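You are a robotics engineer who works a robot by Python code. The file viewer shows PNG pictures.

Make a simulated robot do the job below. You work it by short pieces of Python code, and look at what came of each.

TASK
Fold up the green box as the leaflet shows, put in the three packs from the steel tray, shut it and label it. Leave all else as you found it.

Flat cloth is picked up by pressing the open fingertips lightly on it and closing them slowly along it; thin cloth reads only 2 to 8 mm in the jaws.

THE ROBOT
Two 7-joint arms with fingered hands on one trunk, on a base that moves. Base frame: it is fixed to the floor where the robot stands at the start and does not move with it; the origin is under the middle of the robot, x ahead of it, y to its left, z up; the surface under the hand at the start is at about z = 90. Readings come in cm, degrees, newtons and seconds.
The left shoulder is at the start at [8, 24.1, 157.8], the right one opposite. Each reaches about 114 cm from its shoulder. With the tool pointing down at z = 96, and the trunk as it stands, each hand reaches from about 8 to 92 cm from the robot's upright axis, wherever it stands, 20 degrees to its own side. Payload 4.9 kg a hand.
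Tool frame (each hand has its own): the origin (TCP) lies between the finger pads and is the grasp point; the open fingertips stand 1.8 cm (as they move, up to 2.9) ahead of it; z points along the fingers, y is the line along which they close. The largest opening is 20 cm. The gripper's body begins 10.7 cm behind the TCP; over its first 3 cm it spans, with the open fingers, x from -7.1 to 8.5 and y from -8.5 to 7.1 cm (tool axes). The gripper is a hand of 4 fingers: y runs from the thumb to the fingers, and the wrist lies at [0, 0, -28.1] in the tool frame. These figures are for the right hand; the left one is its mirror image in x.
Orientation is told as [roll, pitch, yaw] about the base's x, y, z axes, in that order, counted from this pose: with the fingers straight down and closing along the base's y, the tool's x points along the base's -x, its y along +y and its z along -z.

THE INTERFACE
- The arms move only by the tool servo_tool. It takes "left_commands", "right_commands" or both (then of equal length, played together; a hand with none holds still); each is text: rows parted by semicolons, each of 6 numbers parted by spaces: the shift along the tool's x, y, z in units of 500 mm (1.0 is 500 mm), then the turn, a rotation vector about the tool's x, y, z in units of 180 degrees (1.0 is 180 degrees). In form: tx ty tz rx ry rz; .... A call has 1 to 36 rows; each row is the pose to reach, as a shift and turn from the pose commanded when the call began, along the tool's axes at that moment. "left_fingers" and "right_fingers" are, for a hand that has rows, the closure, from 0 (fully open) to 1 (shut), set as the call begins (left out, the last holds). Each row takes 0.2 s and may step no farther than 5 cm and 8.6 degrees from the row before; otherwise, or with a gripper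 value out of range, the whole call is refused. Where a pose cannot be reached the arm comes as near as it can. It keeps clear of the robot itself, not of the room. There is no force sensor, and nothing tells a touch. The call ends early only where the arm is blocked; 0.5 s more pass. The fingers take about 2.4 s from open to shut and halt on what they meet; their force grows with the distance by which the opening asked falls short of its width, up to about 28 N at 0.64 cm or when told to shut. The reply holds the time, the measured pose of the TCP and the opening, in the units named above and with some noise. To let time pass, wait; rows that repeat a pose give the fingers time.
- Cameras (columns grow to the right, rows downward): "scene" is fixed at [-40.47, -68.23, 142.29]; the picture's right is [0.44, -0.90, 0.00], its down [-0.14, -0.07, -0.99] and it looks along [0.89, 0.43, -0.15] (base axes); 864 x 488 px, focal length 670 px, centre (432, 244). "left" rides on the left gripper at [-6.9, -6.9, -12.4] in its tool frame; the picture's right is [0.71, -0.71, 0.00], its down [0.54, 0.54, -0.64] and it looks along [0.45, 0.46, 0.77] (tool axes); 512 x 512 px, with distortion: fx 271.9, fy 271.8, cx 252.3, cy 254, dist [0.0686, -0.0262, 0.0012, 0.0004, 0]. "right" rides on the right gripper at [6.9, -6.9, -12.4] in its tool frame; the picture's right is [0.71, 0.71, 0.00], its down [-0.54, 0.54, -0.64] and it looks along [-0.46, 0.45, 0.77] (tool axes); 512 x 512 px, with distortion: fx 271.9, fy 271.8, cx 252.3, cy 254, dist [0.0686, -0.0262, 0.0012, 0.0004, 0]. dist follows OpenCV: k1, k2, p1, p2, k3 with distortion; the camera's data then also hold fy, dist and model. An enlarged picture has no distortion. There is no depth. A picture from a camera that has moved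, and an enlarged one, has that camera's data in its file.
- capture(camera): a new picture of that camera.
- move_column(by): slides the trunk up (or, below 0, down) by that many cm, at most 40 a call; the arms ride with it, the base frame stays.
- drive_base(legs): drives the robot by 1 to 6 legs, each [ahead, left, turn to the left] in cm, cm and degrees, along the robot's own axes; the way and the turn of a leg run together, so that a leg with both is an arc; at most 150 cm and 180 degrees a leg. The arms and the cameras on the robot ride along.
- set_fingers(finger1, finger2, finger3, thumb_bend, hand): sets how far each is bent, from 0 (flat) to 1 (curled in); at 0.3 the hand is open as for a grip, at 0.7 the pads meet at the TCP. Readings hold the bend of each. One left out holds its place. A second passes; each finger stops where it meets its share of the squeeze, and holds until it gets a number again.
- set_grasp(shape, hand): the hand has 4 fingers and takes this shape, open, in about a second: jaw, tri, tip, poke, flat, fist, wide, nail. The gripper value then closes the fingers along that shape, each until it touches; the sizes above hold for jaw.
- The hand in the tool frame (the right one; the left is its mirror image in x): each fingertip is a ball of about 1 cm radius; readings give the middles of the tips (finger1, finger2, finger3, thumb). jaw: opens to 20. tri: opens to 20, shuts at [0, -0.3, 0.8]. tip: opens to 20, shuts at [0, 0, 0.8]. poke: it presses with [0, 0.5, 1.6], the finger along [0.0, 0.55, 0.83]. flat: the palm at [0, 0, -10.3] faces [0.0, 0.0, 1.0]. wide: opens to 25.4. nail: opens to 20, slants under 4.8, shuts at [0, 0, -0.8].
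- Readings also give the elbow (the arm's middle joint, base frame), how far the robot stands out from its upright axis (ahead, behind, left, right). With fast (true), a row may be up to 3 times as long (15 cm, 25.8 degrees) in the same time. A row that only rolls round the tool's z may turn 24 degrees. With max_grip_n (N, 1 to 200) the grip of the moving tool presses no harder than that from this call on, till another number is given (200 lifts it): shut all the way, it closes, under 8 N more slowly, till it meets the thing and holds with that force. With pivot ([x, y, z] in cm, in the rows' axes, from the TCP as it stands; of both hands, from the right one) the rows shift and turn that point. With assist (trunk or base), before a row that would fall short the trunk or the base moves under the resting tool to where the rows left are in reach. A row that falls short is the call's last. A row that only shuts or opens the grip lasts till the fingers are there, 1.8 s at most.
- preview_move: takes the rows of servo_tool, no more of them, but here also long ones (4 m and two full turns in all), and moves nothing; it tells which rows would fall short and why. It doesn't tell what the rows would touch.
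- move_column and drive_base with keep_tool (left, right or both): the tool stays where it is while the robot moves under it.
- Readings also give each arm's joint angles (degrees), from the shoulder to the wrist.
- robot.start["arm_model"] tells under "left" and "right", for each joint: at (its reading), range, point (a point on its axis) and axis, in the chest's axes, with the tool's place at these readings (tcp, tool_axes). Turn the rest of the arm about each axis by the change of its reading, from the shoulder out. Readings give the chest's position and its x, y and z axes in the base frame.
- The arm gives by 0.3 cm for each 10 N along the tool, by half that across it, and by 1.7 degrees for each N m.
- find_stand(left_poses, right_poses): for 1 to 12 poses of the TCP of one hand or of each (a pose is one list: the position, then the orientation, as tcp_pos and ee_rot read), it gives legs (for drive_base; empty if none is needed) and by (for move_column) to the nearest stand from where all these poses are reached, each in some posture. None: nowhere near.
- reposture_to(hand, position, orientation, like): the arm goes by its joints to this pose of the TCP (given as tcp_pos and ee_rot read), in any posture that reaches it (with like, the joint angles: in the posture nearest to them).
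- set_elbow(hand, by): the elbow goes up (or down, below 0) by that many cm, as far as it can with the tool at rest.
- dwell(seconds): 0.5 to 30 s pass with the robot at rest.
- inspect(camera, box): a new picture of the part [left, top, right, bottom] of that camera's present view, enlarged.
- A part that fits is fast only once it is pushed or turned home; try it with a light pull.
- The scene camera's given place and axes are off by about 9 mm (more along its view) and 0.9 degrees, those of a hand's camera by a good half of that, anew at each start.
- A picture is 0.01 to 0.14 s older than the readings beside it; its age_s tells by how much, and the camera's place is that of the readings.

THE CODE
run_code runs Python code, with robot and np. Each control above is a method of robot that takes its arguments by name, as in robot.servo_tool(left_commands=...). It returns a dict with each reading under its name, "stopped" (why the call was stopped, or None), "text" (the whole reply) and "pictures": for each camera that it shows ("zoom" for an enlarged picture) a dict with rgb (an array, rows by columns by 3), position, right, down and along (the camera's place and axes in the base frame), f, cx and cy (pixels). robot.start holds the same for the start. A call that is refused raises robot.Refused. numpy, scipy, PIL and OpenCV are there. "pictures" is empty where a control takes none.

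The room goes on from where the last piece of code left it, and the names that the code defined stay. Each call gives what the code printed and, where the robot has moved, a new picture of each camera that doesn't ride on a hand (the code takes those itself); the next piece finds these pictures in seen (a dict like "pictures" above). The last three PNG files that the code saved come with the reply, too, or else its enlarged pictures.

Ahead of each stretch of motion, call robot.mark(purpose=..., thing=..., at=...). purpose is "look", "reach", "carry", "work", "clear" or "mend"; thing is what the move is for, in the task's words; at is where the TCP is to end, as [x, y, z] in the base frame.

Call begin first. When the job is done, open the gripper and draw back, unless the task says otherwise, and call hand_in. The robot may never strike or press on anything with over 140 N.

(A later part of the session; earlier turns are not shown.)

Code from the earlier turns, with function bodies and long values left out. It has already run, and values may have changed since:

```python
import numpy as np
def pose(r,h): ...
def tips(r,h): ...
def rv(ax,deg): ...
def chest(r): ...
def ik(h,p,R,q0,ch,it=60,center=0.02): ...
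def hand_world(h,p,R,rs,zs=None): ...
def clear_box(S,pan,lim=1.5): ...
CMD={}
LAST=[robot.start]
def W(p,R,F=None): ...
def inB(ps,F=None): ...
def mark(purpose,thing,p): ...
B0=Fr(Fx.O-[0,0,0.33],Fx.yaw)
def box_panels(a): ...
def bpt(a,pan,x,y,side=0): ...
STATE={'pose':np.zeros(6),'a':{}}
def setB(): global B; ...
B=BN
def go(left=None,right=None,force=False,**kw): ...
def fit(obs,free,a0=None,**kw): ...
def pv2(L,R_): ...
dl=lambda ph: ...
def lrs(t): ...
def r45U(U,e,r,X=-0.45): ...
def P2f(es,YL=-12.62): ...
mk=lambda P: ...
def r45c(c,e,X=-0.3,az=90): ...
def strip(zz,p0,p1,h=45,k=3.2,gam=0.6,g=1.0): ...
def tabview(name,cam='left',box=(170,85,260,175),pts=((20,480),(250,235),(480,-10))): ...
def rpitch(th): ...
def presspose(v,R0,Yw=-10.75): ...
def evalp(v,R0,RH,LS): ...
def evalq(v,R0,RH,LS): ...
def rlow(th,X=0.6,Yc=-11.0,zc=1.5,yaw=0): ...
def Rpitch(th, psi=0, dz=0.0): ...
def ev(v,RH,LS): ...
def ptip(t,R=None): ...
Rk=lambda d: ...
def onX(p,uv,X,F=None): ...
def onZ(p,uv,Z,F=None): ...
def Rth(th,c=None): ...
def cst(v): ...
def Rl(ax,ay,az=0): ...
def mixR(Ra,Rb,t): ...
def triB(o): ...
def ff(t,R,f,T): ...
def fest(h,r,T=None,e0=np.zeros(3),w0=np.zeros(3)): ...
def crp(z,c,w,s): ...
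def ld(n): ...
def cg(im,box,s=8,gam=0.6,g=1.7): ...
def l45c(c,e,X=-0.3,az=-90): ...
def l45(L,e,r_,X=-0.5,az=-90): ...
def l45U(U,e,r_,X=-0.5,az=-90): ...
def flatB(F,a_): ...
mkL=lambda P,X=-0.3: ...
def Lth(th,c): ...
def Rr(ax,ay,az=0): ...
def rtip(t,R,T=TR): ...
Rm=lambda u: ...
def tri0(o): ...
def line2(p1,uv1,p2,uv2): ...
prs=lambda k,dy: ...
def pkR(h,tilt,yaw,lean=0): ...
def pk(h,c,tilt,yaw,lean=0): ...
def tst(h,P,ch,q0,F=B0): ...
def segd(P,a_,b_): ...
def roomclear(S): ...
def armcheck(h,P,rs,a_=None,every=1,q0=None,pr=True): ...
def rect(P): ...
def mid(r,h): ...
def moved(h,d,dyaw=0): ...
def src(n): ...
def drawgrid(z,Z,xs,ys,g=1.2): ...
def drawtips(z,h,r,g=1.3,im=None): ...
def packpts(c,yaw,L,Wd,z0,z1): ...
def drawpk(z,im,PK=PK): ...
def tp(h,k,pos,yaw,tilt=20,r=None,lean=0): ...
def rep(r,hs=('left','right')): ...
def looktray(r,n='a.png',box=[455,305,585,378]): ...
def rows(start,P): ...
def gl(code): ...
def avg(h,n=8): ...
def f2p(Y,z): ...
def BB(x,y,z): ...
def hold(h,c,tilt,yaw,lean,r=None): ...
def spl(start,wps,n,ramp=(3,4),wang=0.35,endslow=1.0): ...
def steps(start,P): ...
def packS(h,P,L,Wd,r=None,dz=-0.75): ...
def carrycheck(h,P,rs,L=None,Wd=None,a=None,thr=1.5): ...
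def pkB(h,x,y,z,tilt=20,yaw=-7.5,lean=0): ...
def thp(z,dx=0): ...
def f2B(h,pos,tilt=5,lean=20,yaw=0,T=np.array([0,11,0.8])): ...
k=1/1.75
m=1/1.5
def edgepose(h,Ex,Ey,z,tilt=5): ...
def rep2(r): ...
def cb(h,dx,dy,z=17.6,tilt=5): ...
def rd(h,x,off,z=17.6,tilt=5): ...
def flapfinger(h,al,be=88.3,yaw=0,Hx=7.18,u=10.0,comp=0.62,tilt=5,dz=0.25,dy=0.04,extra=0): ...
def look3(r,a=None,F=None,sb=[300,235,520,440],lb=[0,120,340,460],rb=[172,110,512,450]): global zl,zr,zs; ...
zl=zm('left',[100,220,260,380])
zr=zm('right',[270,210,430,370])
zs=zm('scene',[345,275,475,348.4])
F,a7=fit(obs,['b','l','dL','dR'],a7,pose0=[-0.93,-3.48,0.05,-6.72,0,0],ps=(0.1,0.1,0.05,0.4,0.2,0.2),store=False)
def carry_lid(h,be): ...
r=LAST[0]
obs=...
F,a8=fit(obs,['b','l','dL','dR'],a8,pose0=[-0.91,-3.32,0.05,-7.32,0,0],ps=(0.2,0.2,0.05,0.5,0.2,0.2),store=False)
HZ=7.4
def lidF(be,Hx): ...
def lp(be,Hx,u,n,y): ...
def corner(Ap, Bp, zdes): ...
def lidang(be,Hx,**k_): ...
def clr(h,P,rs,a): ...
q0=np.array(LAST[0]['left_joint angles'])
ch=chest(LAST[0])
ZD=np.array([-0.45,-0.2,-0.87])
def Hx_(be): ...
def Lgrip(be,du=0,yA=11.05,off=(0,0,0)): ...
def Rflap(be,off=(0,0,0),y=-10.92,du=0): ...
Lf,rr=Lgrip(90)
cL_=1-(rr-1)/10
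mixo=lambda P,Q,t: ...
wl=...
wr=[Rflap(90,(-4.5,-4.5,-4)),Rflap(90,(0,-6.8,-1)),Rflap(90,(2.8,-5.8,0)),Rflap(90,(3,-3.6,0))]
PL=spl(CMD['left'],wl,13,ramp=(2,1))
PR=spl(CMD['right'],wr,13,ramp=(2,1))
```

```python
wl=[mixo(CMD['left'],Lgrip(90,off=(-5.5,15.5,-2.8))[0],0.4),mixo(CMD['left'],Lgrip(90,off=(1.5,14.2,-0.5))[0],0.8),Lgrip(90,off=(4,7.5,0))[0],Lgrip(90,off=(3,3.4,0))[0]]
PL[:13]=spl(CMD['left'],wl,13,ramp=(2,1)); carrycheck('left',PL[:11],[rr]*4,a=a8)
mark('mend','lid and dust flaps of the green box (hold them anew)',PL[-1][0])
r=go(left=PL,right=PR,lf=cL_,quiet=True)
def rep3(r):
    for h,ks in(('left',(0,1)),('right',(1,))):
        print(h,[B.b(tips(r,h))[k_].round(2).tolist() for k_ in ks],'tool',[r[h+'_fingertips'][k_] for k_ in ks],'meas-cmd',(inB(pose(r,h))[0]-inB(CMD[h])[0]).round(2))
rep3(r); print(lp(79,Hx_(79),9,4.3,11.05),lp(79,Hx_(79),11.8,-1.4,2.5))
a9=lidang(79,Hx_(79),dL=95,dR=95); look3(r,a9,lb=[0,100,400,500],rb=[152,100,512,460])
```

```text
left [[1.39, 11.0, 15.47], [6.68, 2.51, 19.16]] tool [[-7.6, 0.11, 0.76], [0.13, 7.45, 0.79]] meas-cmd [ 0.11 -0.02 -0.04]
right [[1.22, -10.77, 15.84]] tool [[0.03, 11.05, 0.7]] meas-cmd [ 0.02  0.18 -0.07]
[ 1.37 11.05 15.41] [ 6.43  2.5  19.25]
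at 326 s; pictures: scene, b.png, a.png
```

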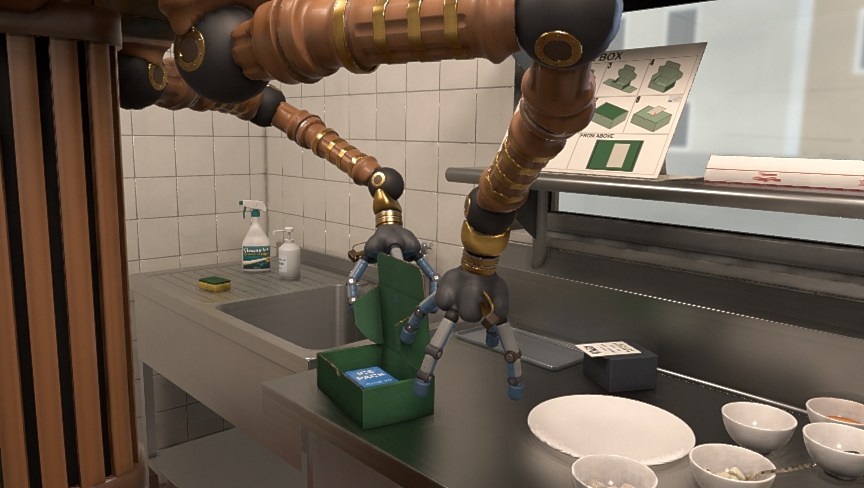

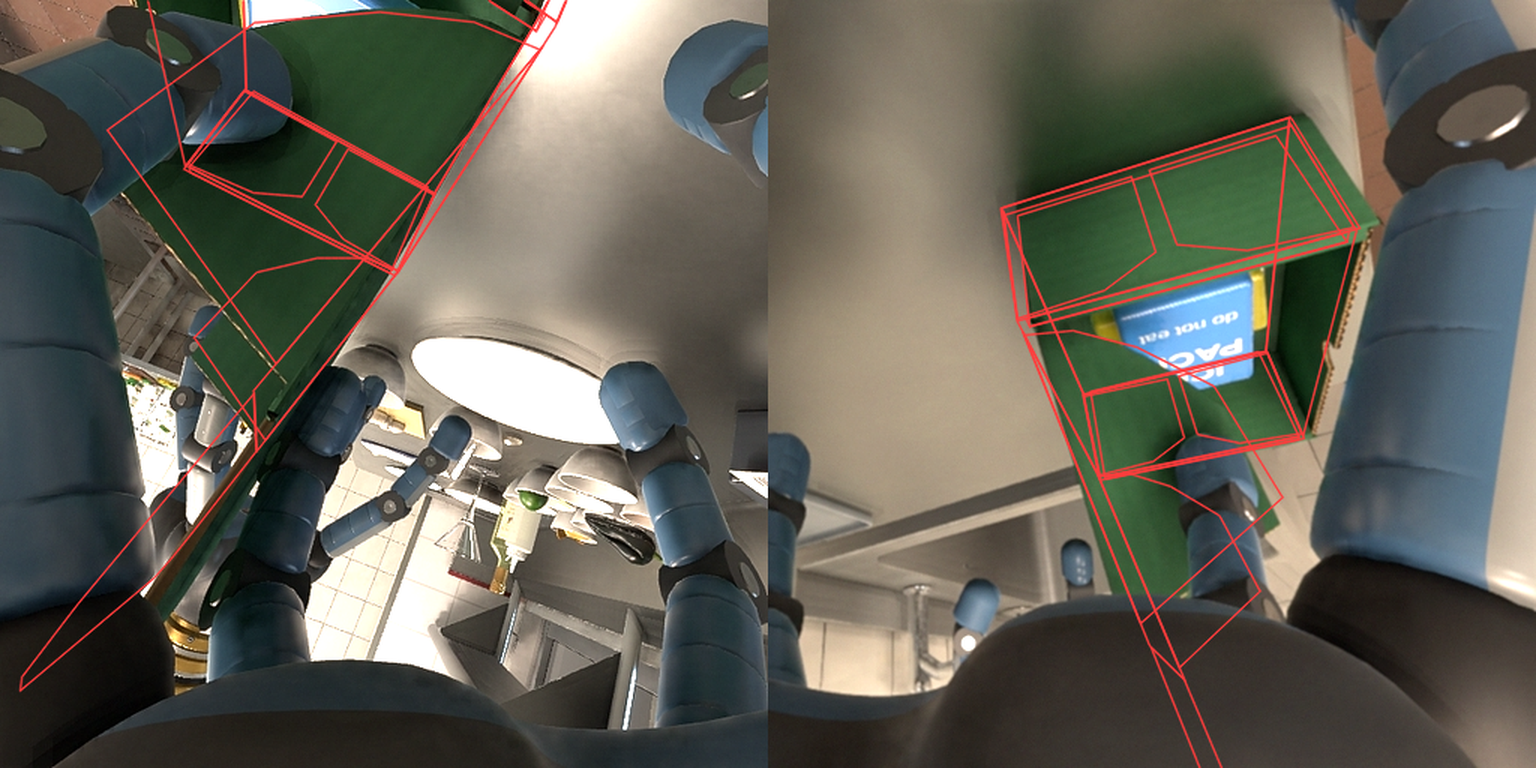

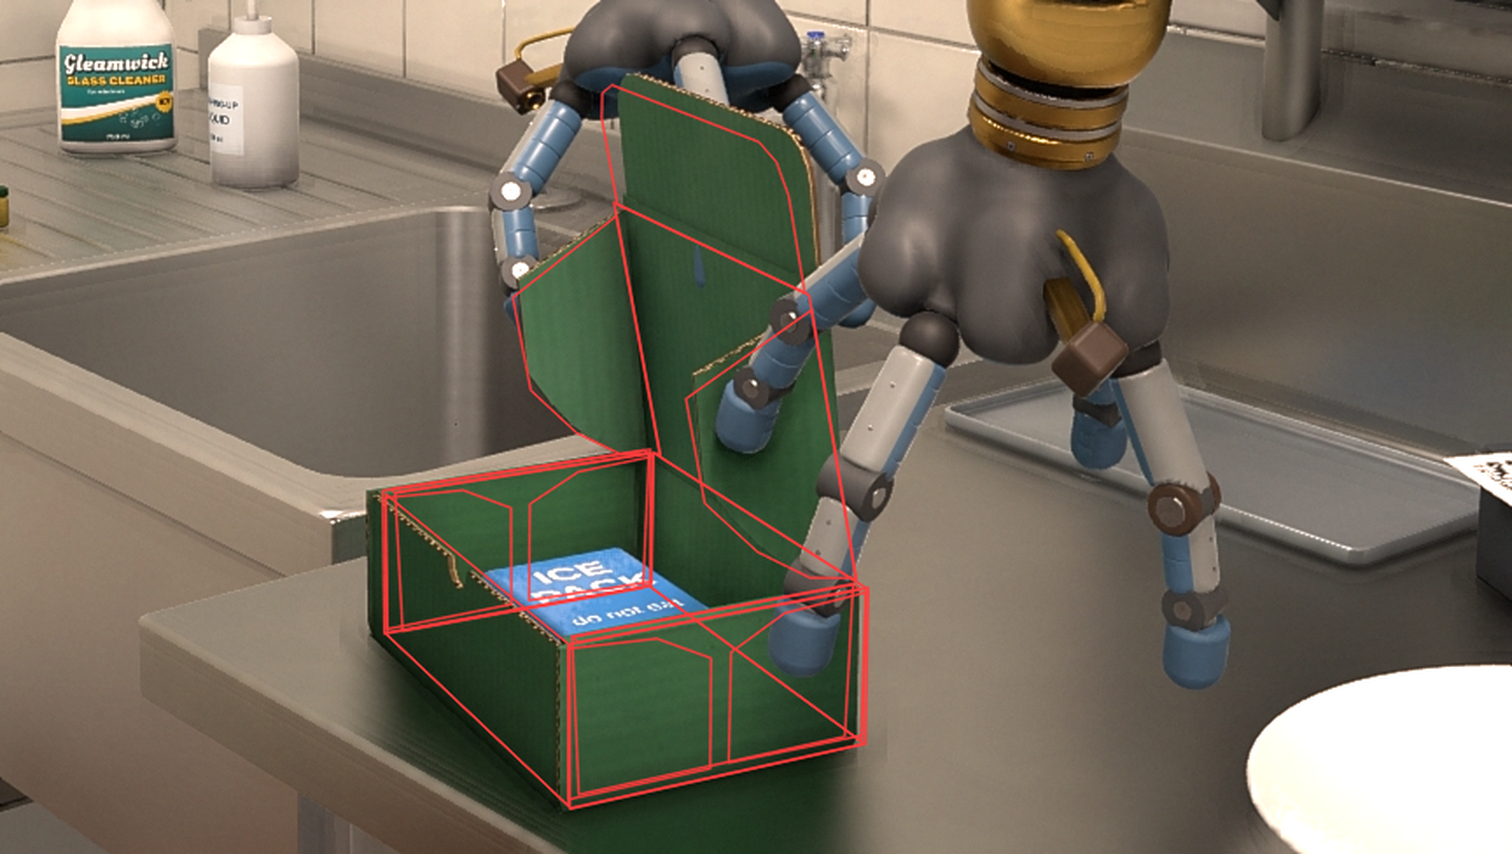

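```python
r=LAST[0]
obs=[(zs,(518*k,282*k),'dL',25.2,16.4,0),(zs,(528*k,384*k),'dL',20.3,16.4,0),(zs,(694*k,374*k),'dR',25.2,-16.4,0),(zs,(626*k,198*k),'lid',28.1,10.05,0),(zl,(272*m,416*m),'lid',28.1,10.05,0),(zr,((1182-768)*m,380*m),'dR',20.3,-16.4,0),
(zs,(367*k,492*k),'front',-14.5,11.0,0),(zs,(560*k,643*k),'front',-14.5,-11.0,0),(zs,(561*k,811*k),'front',-7.22,-11.0,0),(zr,((1380-768)*m,224*m),'front',-14.5,-11.0,0),(zr,((1305-768)*m,116*m),'front',-7.22,-11.0,0),(zr,((1020-768)*m,204*m),'back',7.22,-11.0,0)]
a9=lidang(85,7.3,dL=95,dR=95)
F,a9=fit(obs,['b','l','dL','dR'],a9,ps=(1,1,0.05,2,0.3,0.3),store=False)
print('box in B',B.b(F.w(np.zeros(3))).round(2),'beta',180-a9['b']-a9['l'])
for nm,y in(('dL',16.4),('dR',-16.4)):
    print(nm,[B.b(F.w(bpt(a9,nm,x,y,0))).round(2) for x in(20.3,25.2)], B.b(F.w(bpt(a9,'lid',24.3,np.sign(y)*10.05,0))).round(2), B.b(F.w(bpt(a9,'lid',14.3,np.sign(y)*10.05,0))).round(2))
look3(r,a9,F,lb=[0,100,400,500],rb=[152,100,512,460])
```

```text
pose [-1.7  -3.42  0.09 -6.32  0.12  0.1 ] {'b': (np.float64(82.8), np.float64(2.9)), 'l': (np.float64(15.0), np.float64(4.2)), 'dL': (np.float64(90.4), np.float64(4.1)), 'dR': (np.float64(105.9), np.float64(7.4))} res mm [ 1.5  2.5  2.   0.1  1.6 14.6  0.2  0.9  1.4  1.3  2.5  3.8]
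box in B [-0.84 -0.25  0.09] beta 82.20763539394584
dL [array([-0.02,  9.86, 12.58]), array([-0.68,  9.84, 17.48])] [ 5.79  9.99 17.44] [ 7.14 10.03  7.43]
dR [array([ 0.54, -8.64, 12.58]), array([-0.12, -8.66, 17.48])] [  6.14 -10.31  17.4 ] [  7.49 -10.27   7.39]
at 326 s; pictures: b.png, a.png
```

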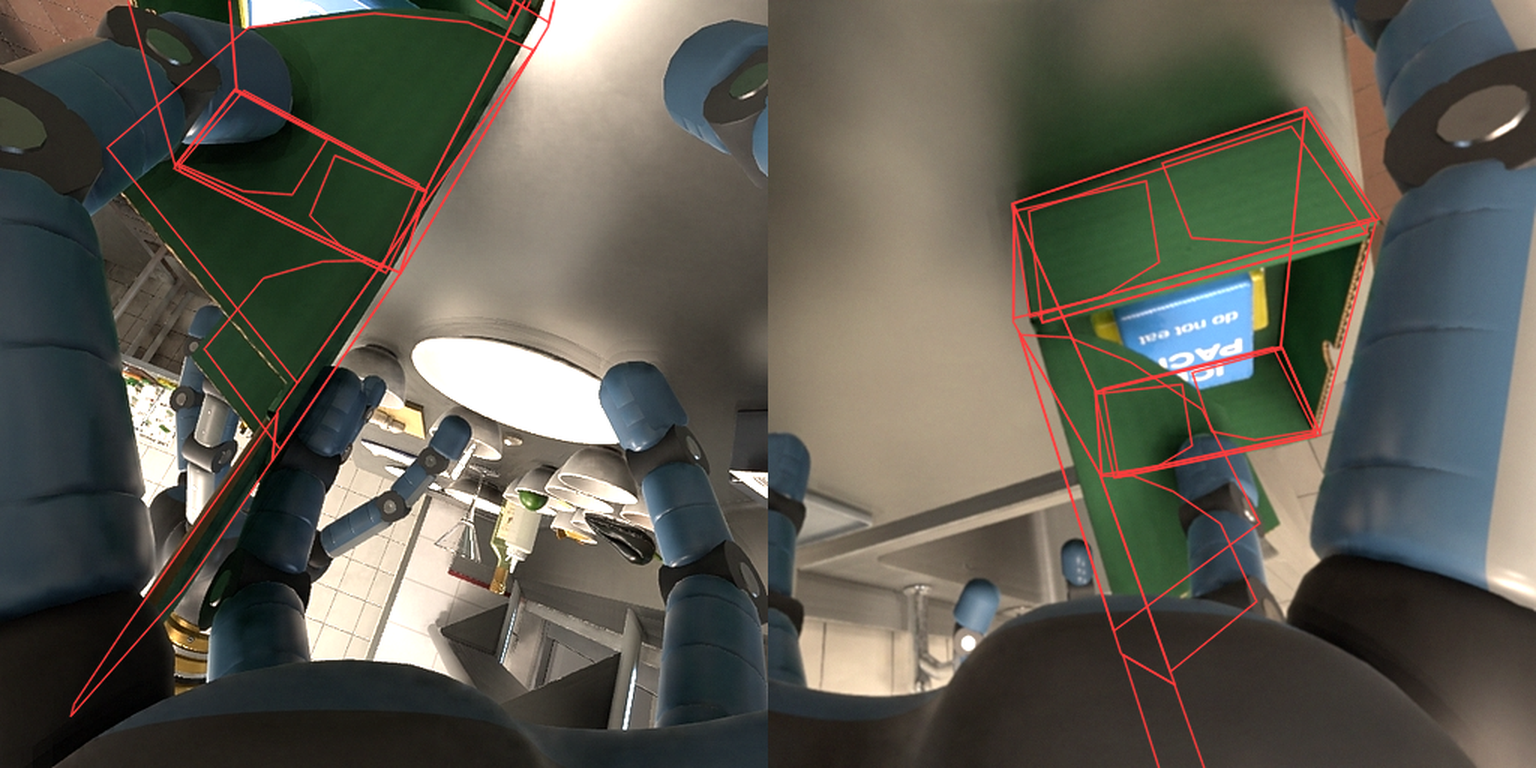

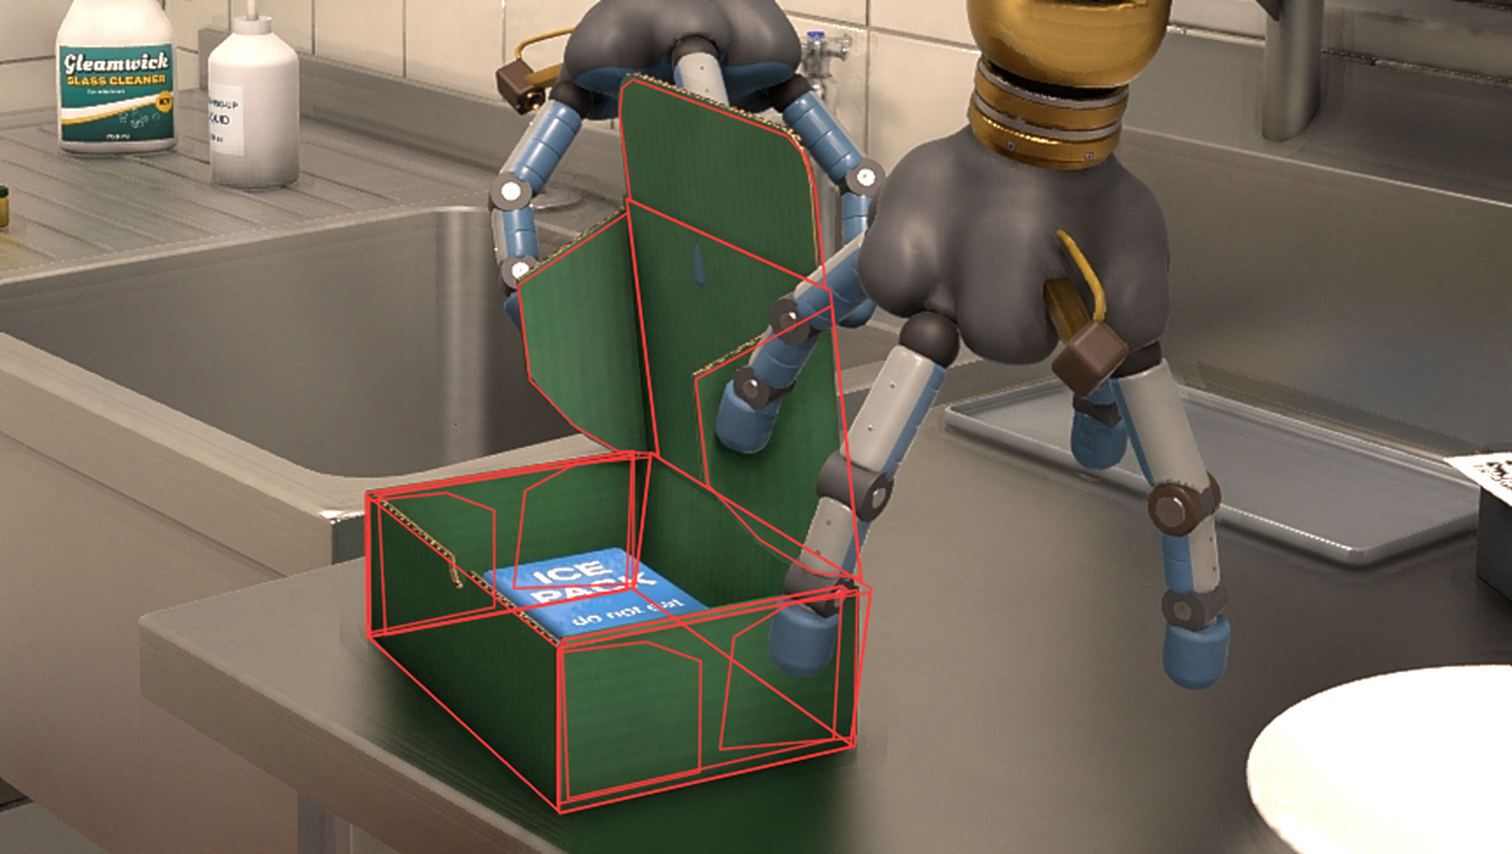

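```python
obs2=[o for i,o in enumerate(obs) if i!=5]+[(zr,((1031-768)*m,319*m),'back',14.3,-11.0,0),(zs,(853*k,592*k),'back',14.3,-11.0,0),(zl,(247*m,28*m),'dL',20.3,16.4,0)]
F,a9=fit(obs2,['b','l','dL','dR'],lidang(85,7.3,dL=95,dR=95),ps=(1,1,0.05,2,0.3,0.3),store=False)
print('box in B',B.b(F.w(np.zeros(3))).round(2),'beta',180-a9['b']-a9['l'])
for nm,y in(('dL',16.4),('dR',-16.4)):
    print(nm,[B.b(F.w(bpt(a9,nm,x,y,0))).round(2) for x in(20.3,25.2)], B.b(F.w(bpt(a9,'lid',24.3,np.sign(y)*10.05,0))).round(2), B.b(F.w(bpt(a9,'lid',14.3,np.sign(y)*10.05,0))).round(2))
for h in('left','right'): print(F.b(tips(r,h)).round(2)[:2])
look3(r,a9,F,lb=[0,20,400,420],rb=[152,100,512,460])
```

```text
pose [-1.64 -3.27 -0.   -6.95  0.07 -0.16] {'b': (np.float64(88.0), np.float64(1.3)), 'l': (np.float64(7.3), np.float64(1.7)), 'dL': (np.float64(94.7), np.float64(1.9)), 'dR': (np.float64(97.9), np.float64(4.4))} res mm [0.3 3.4 1.7 0.3 2.2 0.8 2.5 3.  1.  1.2 2.9 1.9 1.4 3.8]
box in B [-0.79 -0.09 -0.  ] beta 84.62512036968094
dL [array([-0.29,  9.57, 12.79]), array([-0.75,  9.58, 17.72])] [ 5.7  10.15 17.41] [ 6.63 10.13  7.35]
dR [array([-0.14, -9.32, 12.85]), array([-0.59, -9.31, 17.78])] [  5.82 -10.15  17.46] [  6.75 -10.17   7.4 ]
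[[ 2.24 11.03 15.5 ]
 [ 7.46  2.5  19.18]]
[[ -3.18 -24.92  11.83]
 [  1.93 -10.73  15.82]]
at 326 s; pictures: b.png, a.png
```

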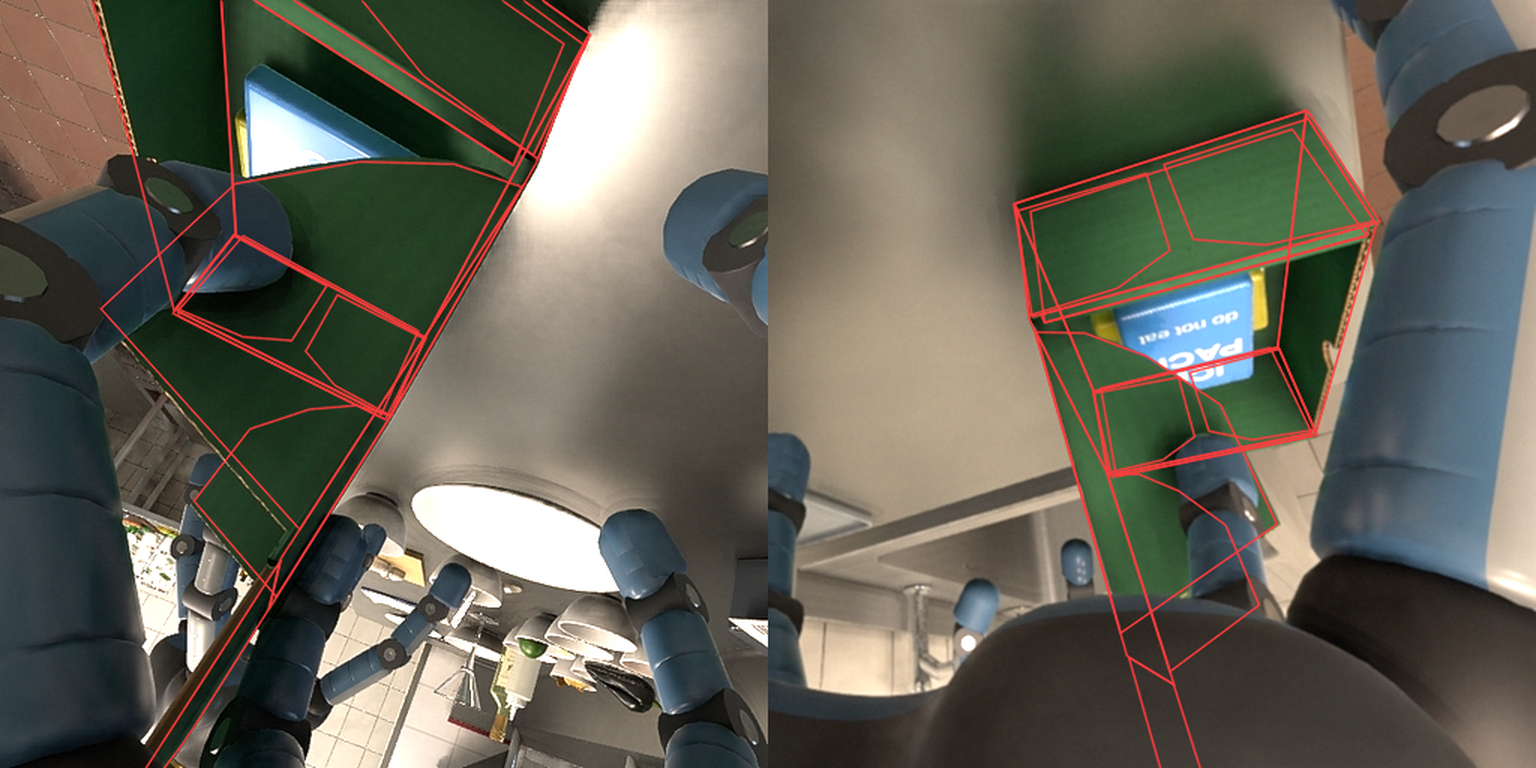

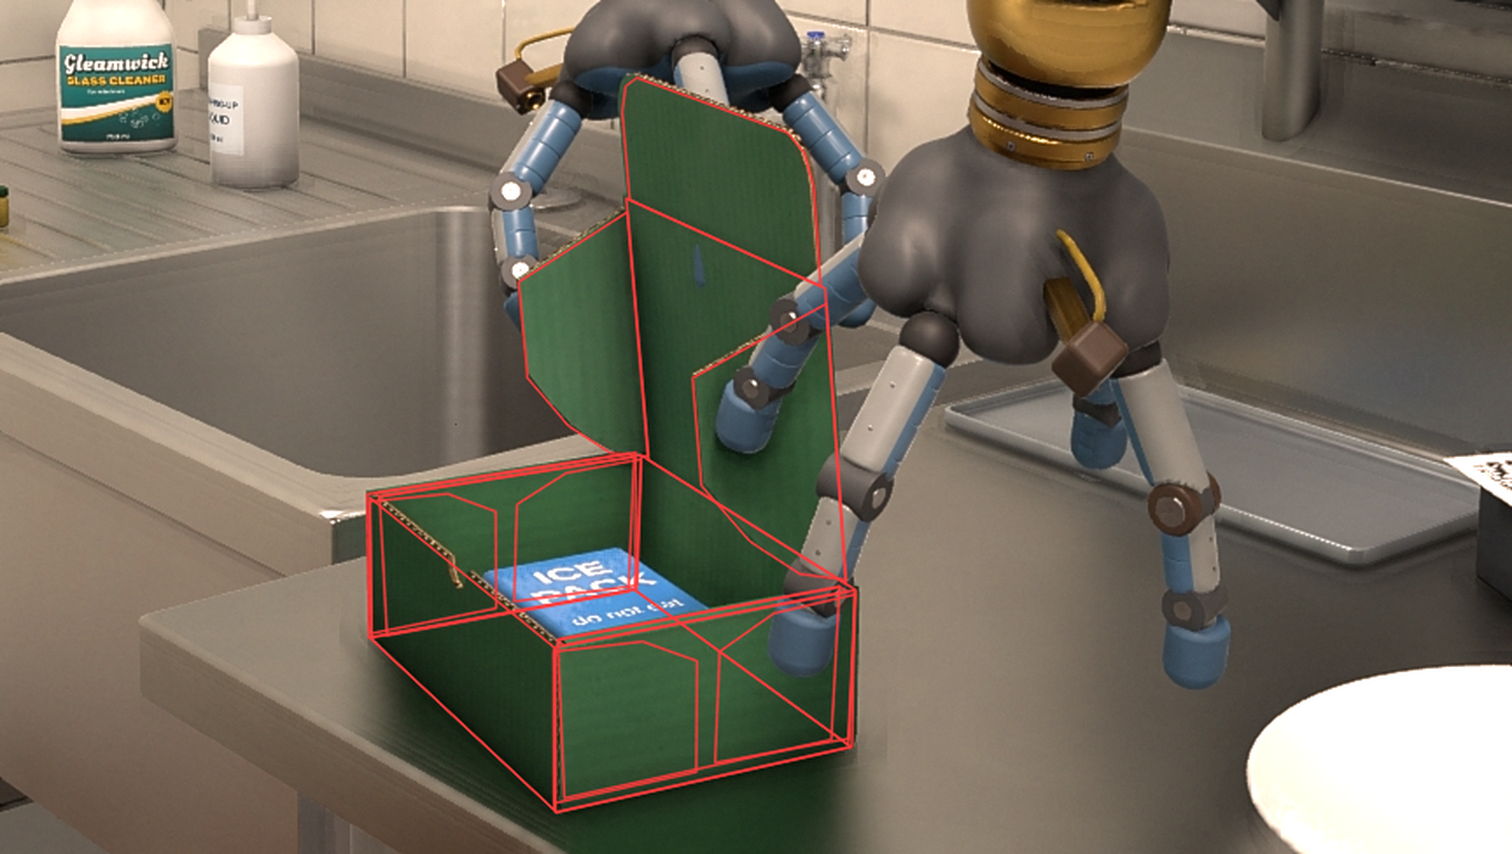

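```python
def Rtip(x,y,z,tilt=6,lean=14,yaw=25): return f2B('right',[x,y,z],tilt,lean,yaw)
P_=inB(CMD['right']); print((P_[0]+P_[1]@np.array([0,11,0.8])).round(2))
PR=[Rtip(1.6,-10.95,15.0),Rtip(2.4,-11.0,13.4),Rtip(3.1,-11.02,11.8),Rtip(3.55,-11.02,10.3),Rtip(3.7,-11.02,9.3),Rtip(3.7,-11.02,8.8),Rtip(3.7,-11.02,8.5)]
S=hand_world('right',*PR[-1],[11]*4); print(roomclear(np.c_[B0.b(S[:,:3]),S[:,3]]),(B.b(S[:,:3])[:,2]-S[:,3]).min())
mark('work','green box (hold it down by its right wall)',PR[-1][0])
r=go(right=PR,quiet=True); rep3(r); print(fest('right',r))
look3(r,a9,F,lb=[0,20,400,420],rb=[200,170,512,482])
```

```text
[  1.3  -10.92  15.79]
{} 2.056874312856925
left [[1.46, 10.99, 15.36], [6.5, 2.58, 19.12]] tool [[-7.54, 0.02, 0.84], [-0.06, 7.39, 0.79]] meas-cmd [ 0.1  -0.05 -0.01]
right [[3.97, -11.23, 8.86]] tool [[-0.13, 10.92, 0.72]] meas-cmd [ 0.17 -0.12  0.16]
(array([-11.6,   6.4,  -4.6]), array([-0.45, -0.01, -0.22]))
at 328 s; pictures: scene, b.png, a.png
```

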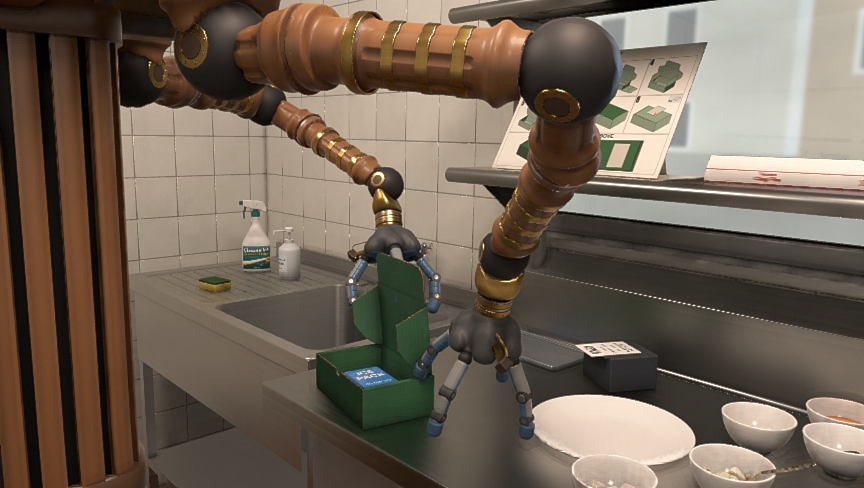

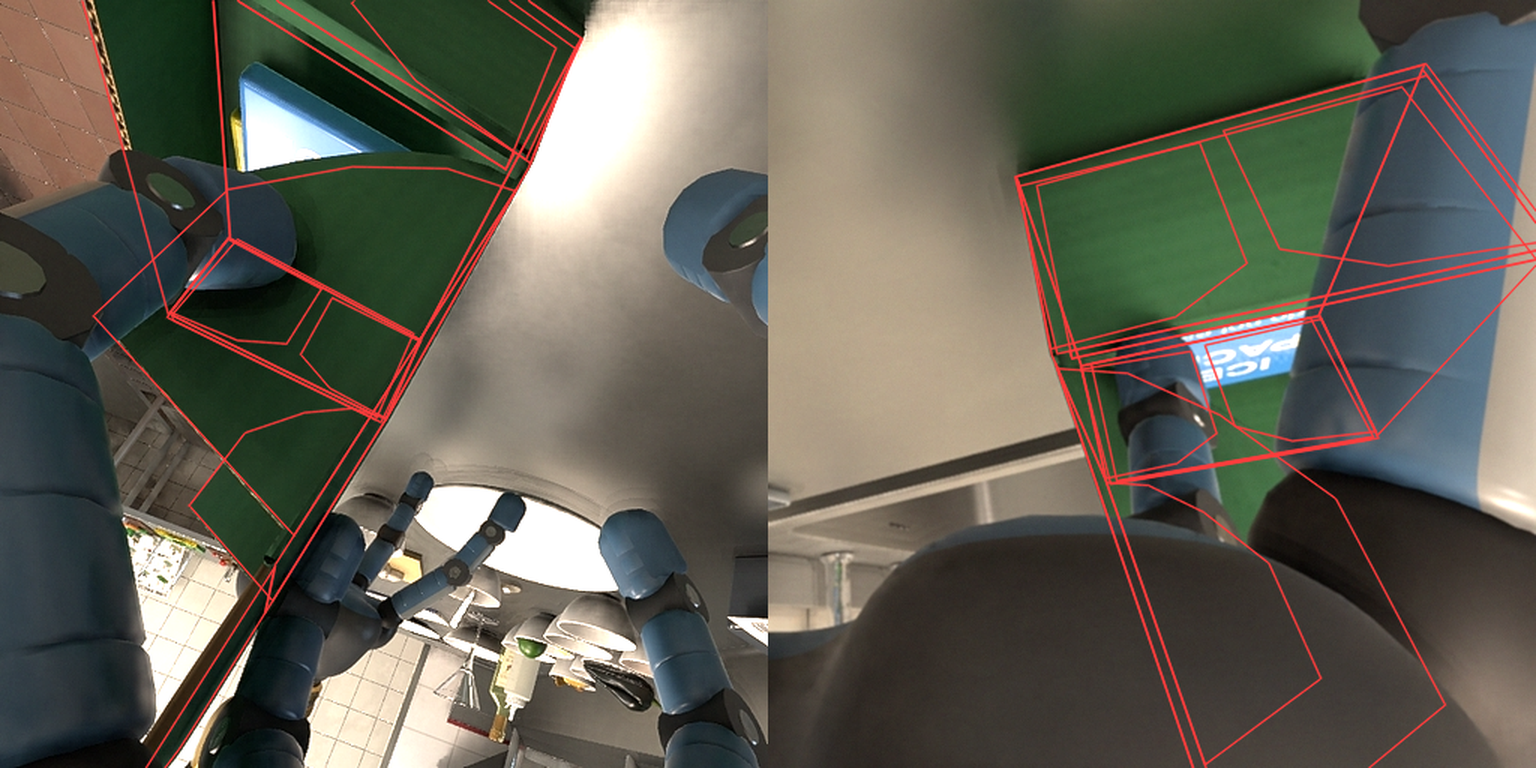

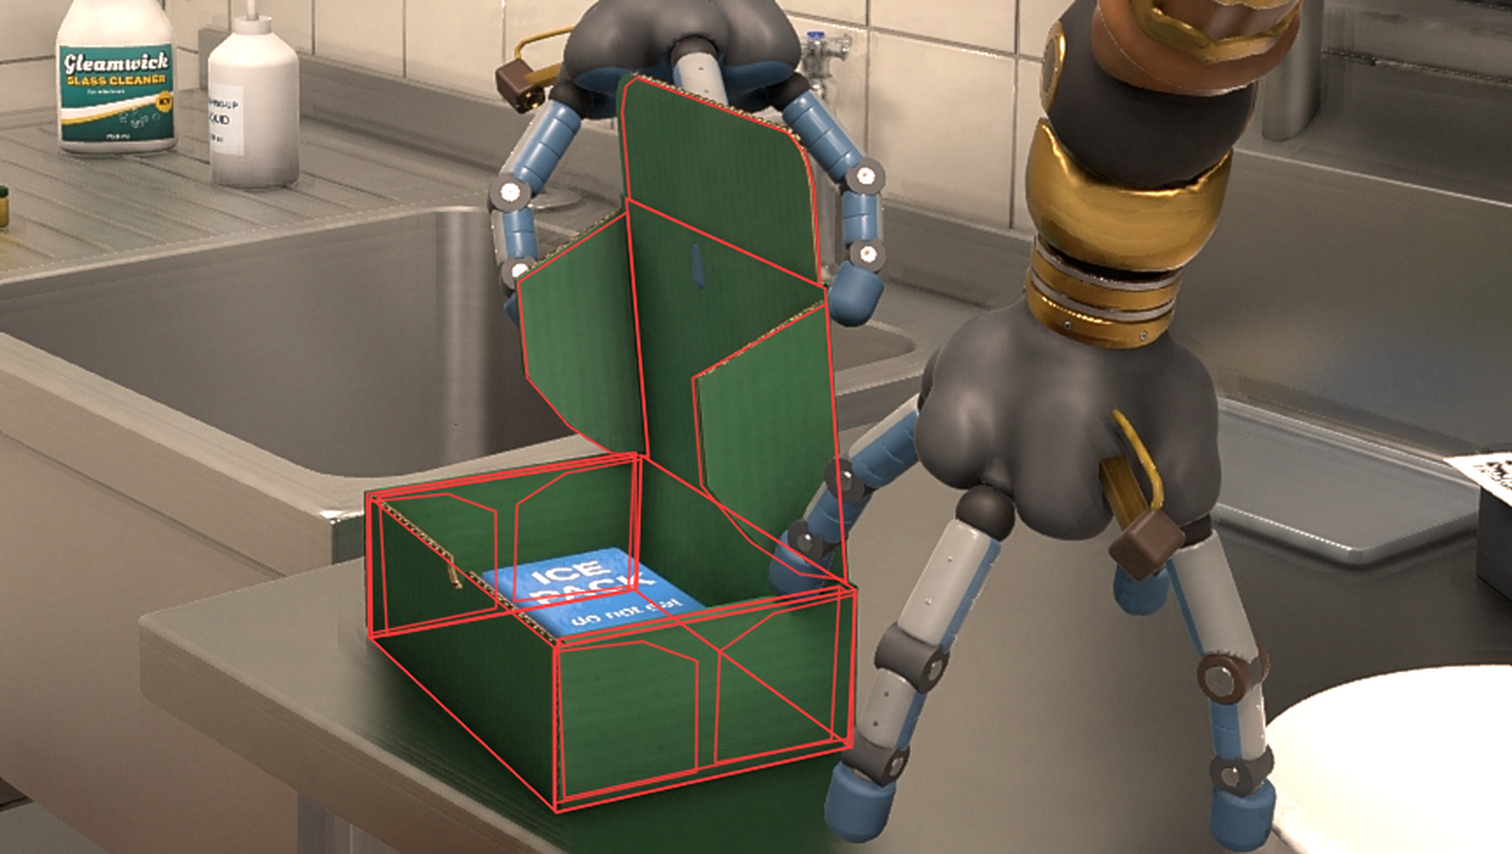

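```python
L0=inB(CMD['left']); Hc=np.array([6.62,0,7.4]); be0=84.6
def Lrot(be,du=0,dy=0):
    Rm_=rv([0,1,0],-(be0-be)); H,U,N=lidF(be,Hc[0])
    return W(Hc+Rm_@(L0[0]-Hc)+du*U+np.array([0,dy,0]),Rm_@L0[1])
BE=[84,81,77,72,67,63,61]
PL=[Lrot(b_,-0.5*(be0-b_)/24) for b_ in BE]; PR=[Rtip(3.7,-11.0,8.3)]*len(PL)
print((lambda P:(P[0]+P[1]@np.array([0,7.5,0.8])).round(2))(inB(PL[-1])),lp(61,6.62,11.2,-1.1,2.5))
mark('work','lid of the green box (swing it down with the dust flaps inside)',PL[-1][0])
r=go(left=PL,right=PR,quiet=True); rep3(r)
a10=lidang(61,7.4,dL=95,dR=95); look3(r,a10,F,lb=[0,20,400,420],rb=[200,170,512,482])
```

```text
[ 1.97  2.53 17.73] [ 2.15  2.5  17.73]
left [[-0.96, 10.91, 12.28], [2.02, 2.18, 17.9]] tool [[-7.49, -0.13, 0.83], [-0.02, 7.67, 0.78]] meas-cmd [ 0.12 -0.2   0.11]
right [[3.72, -11.12, 8.67]] tool [[-0.03, 10.96, 0.81]] meas-cmd [ 0.02 -0.04  0.2 ]
at 330 s; pictures: scene, b.png, a.png
```

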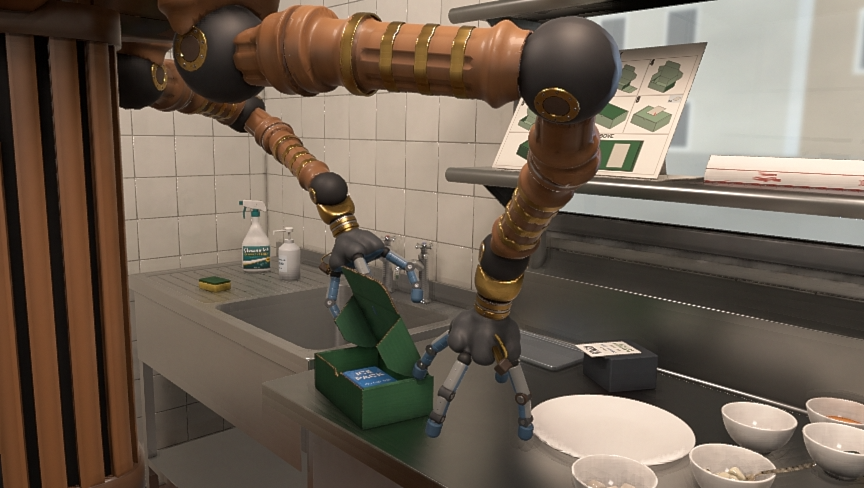

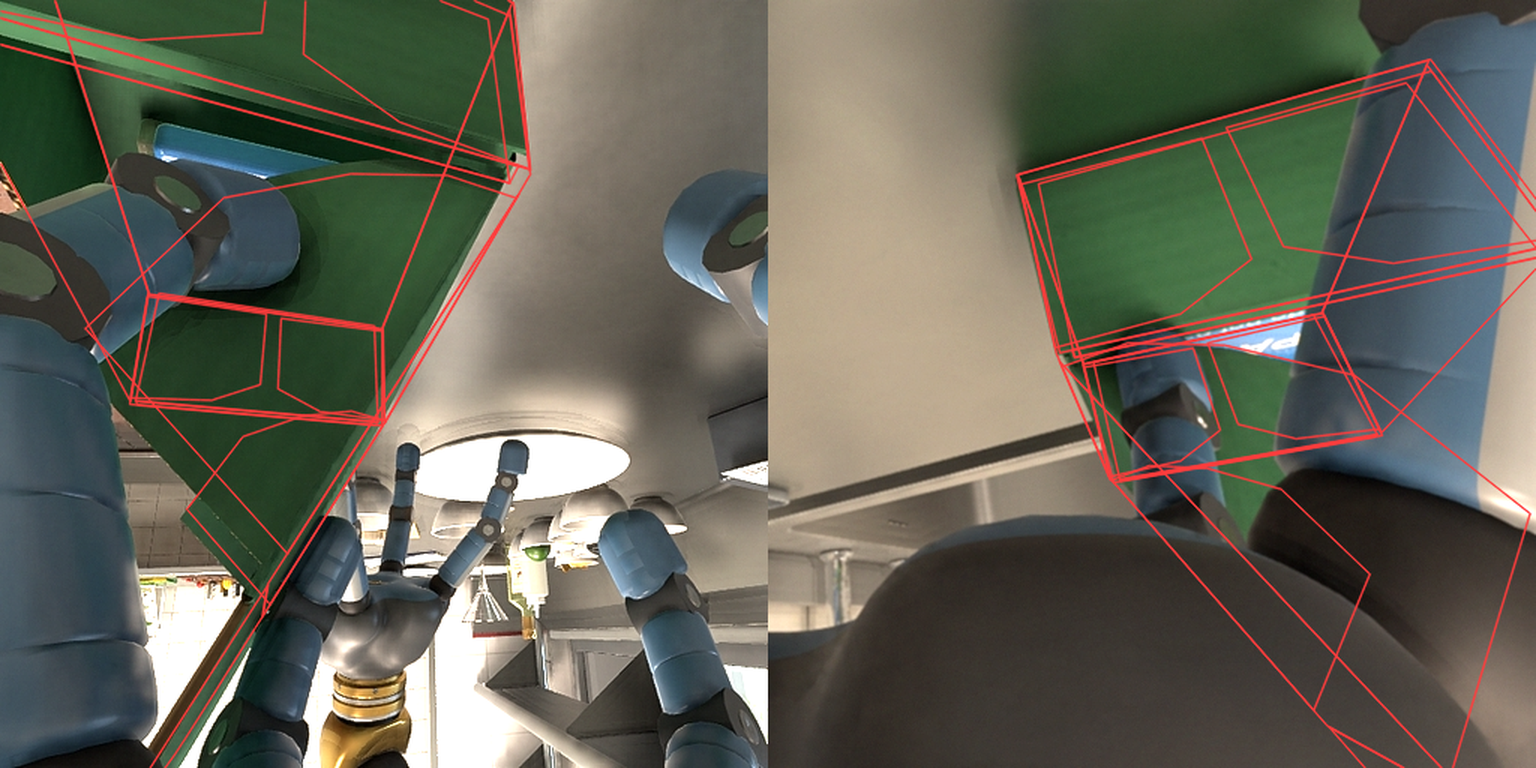

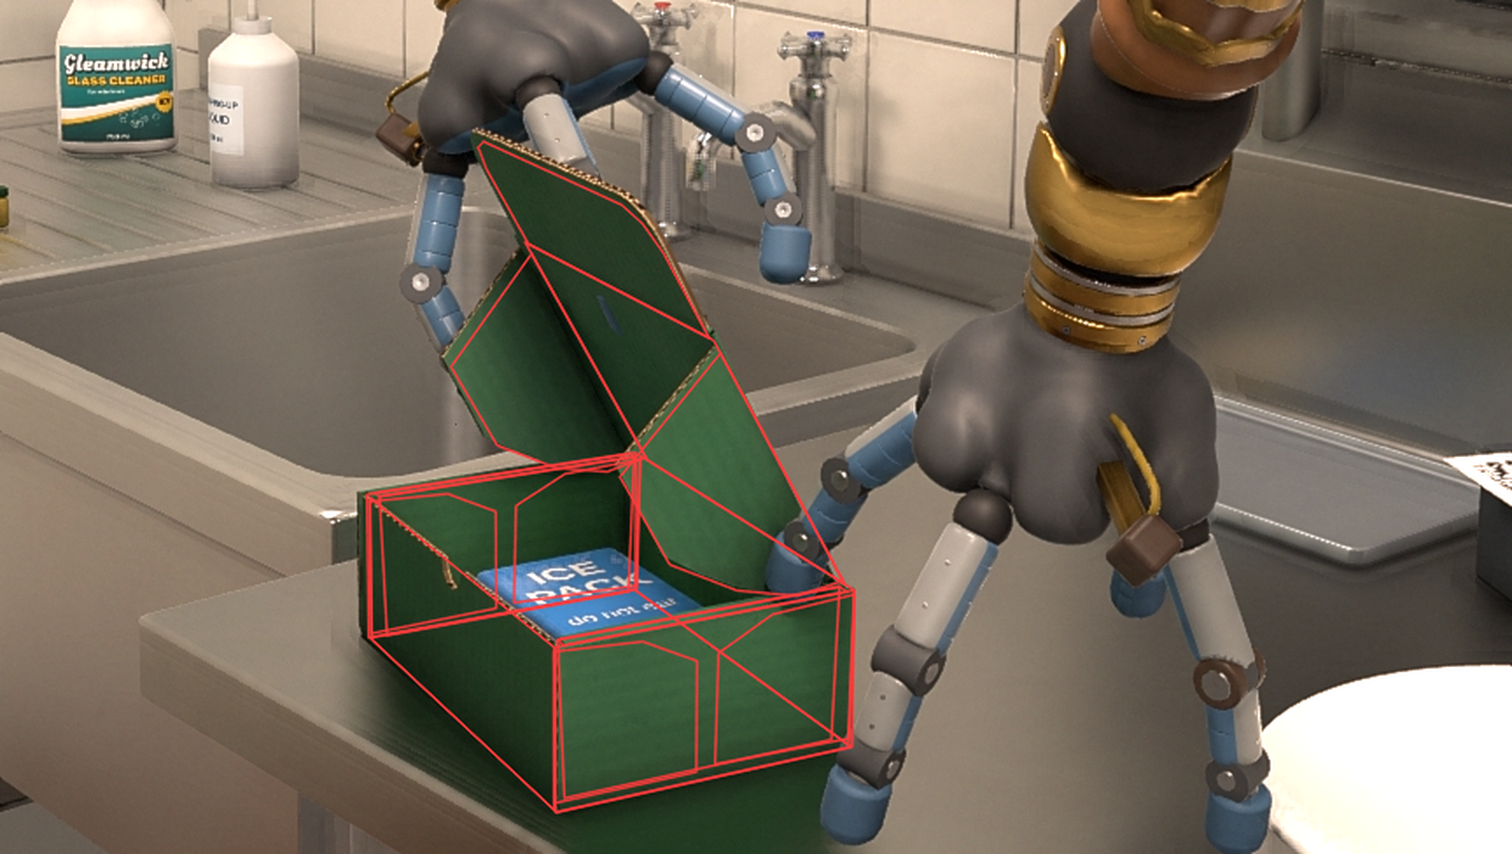

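```python
BE=[59,55,51,47,44,42.5]
PL=[Lrot(b_,-0.5-0.2*(61-b_)/18.5) for b_ in BE]
print([(lambda P:(P[0]+P[1]@np.array(t_)).round(2))(inB(PL[-1])) for t_ in([-7.5,0,0.8],[0,7.5,0.8],[7.5,0,0.8],[0,-7.5,0.8])])
mark('work','lid of the green box (swing it down with the dust flaps inside)',PL[-1][0])
r=go(left=PL,quiet=True); rep3(r)
a10=lidang(44,7.3,dL=92,dR=92); look3(r,a10,F,lb=[0,20,400,420],rb=[200,170,512,482],sb=[280,260,490,440])
```

```text
[array([-2.09, 11.04,  9.36]), array([-0.92,  2.53, 15.58]), array([ 8.29,  6.4 , 19.14]), array([ 7.11, 14.92, 12.93])]
left [[-2.12, 10.85, 9.48], [-0.93, 2.41, 15.61]] tool [[-7.44, -0.1, 0.78], [-0.04, 7.35, 0.81]] meas-cmd [-0.1  -0.24  0.08]
right [[3.62, -11.14, 8.67]] tool [[0.04, 10.97, 0.83]] meas-cmd [ 0.01 -0.04  0.22]
at 331 s; pictures: scene, b.png, a.png
```

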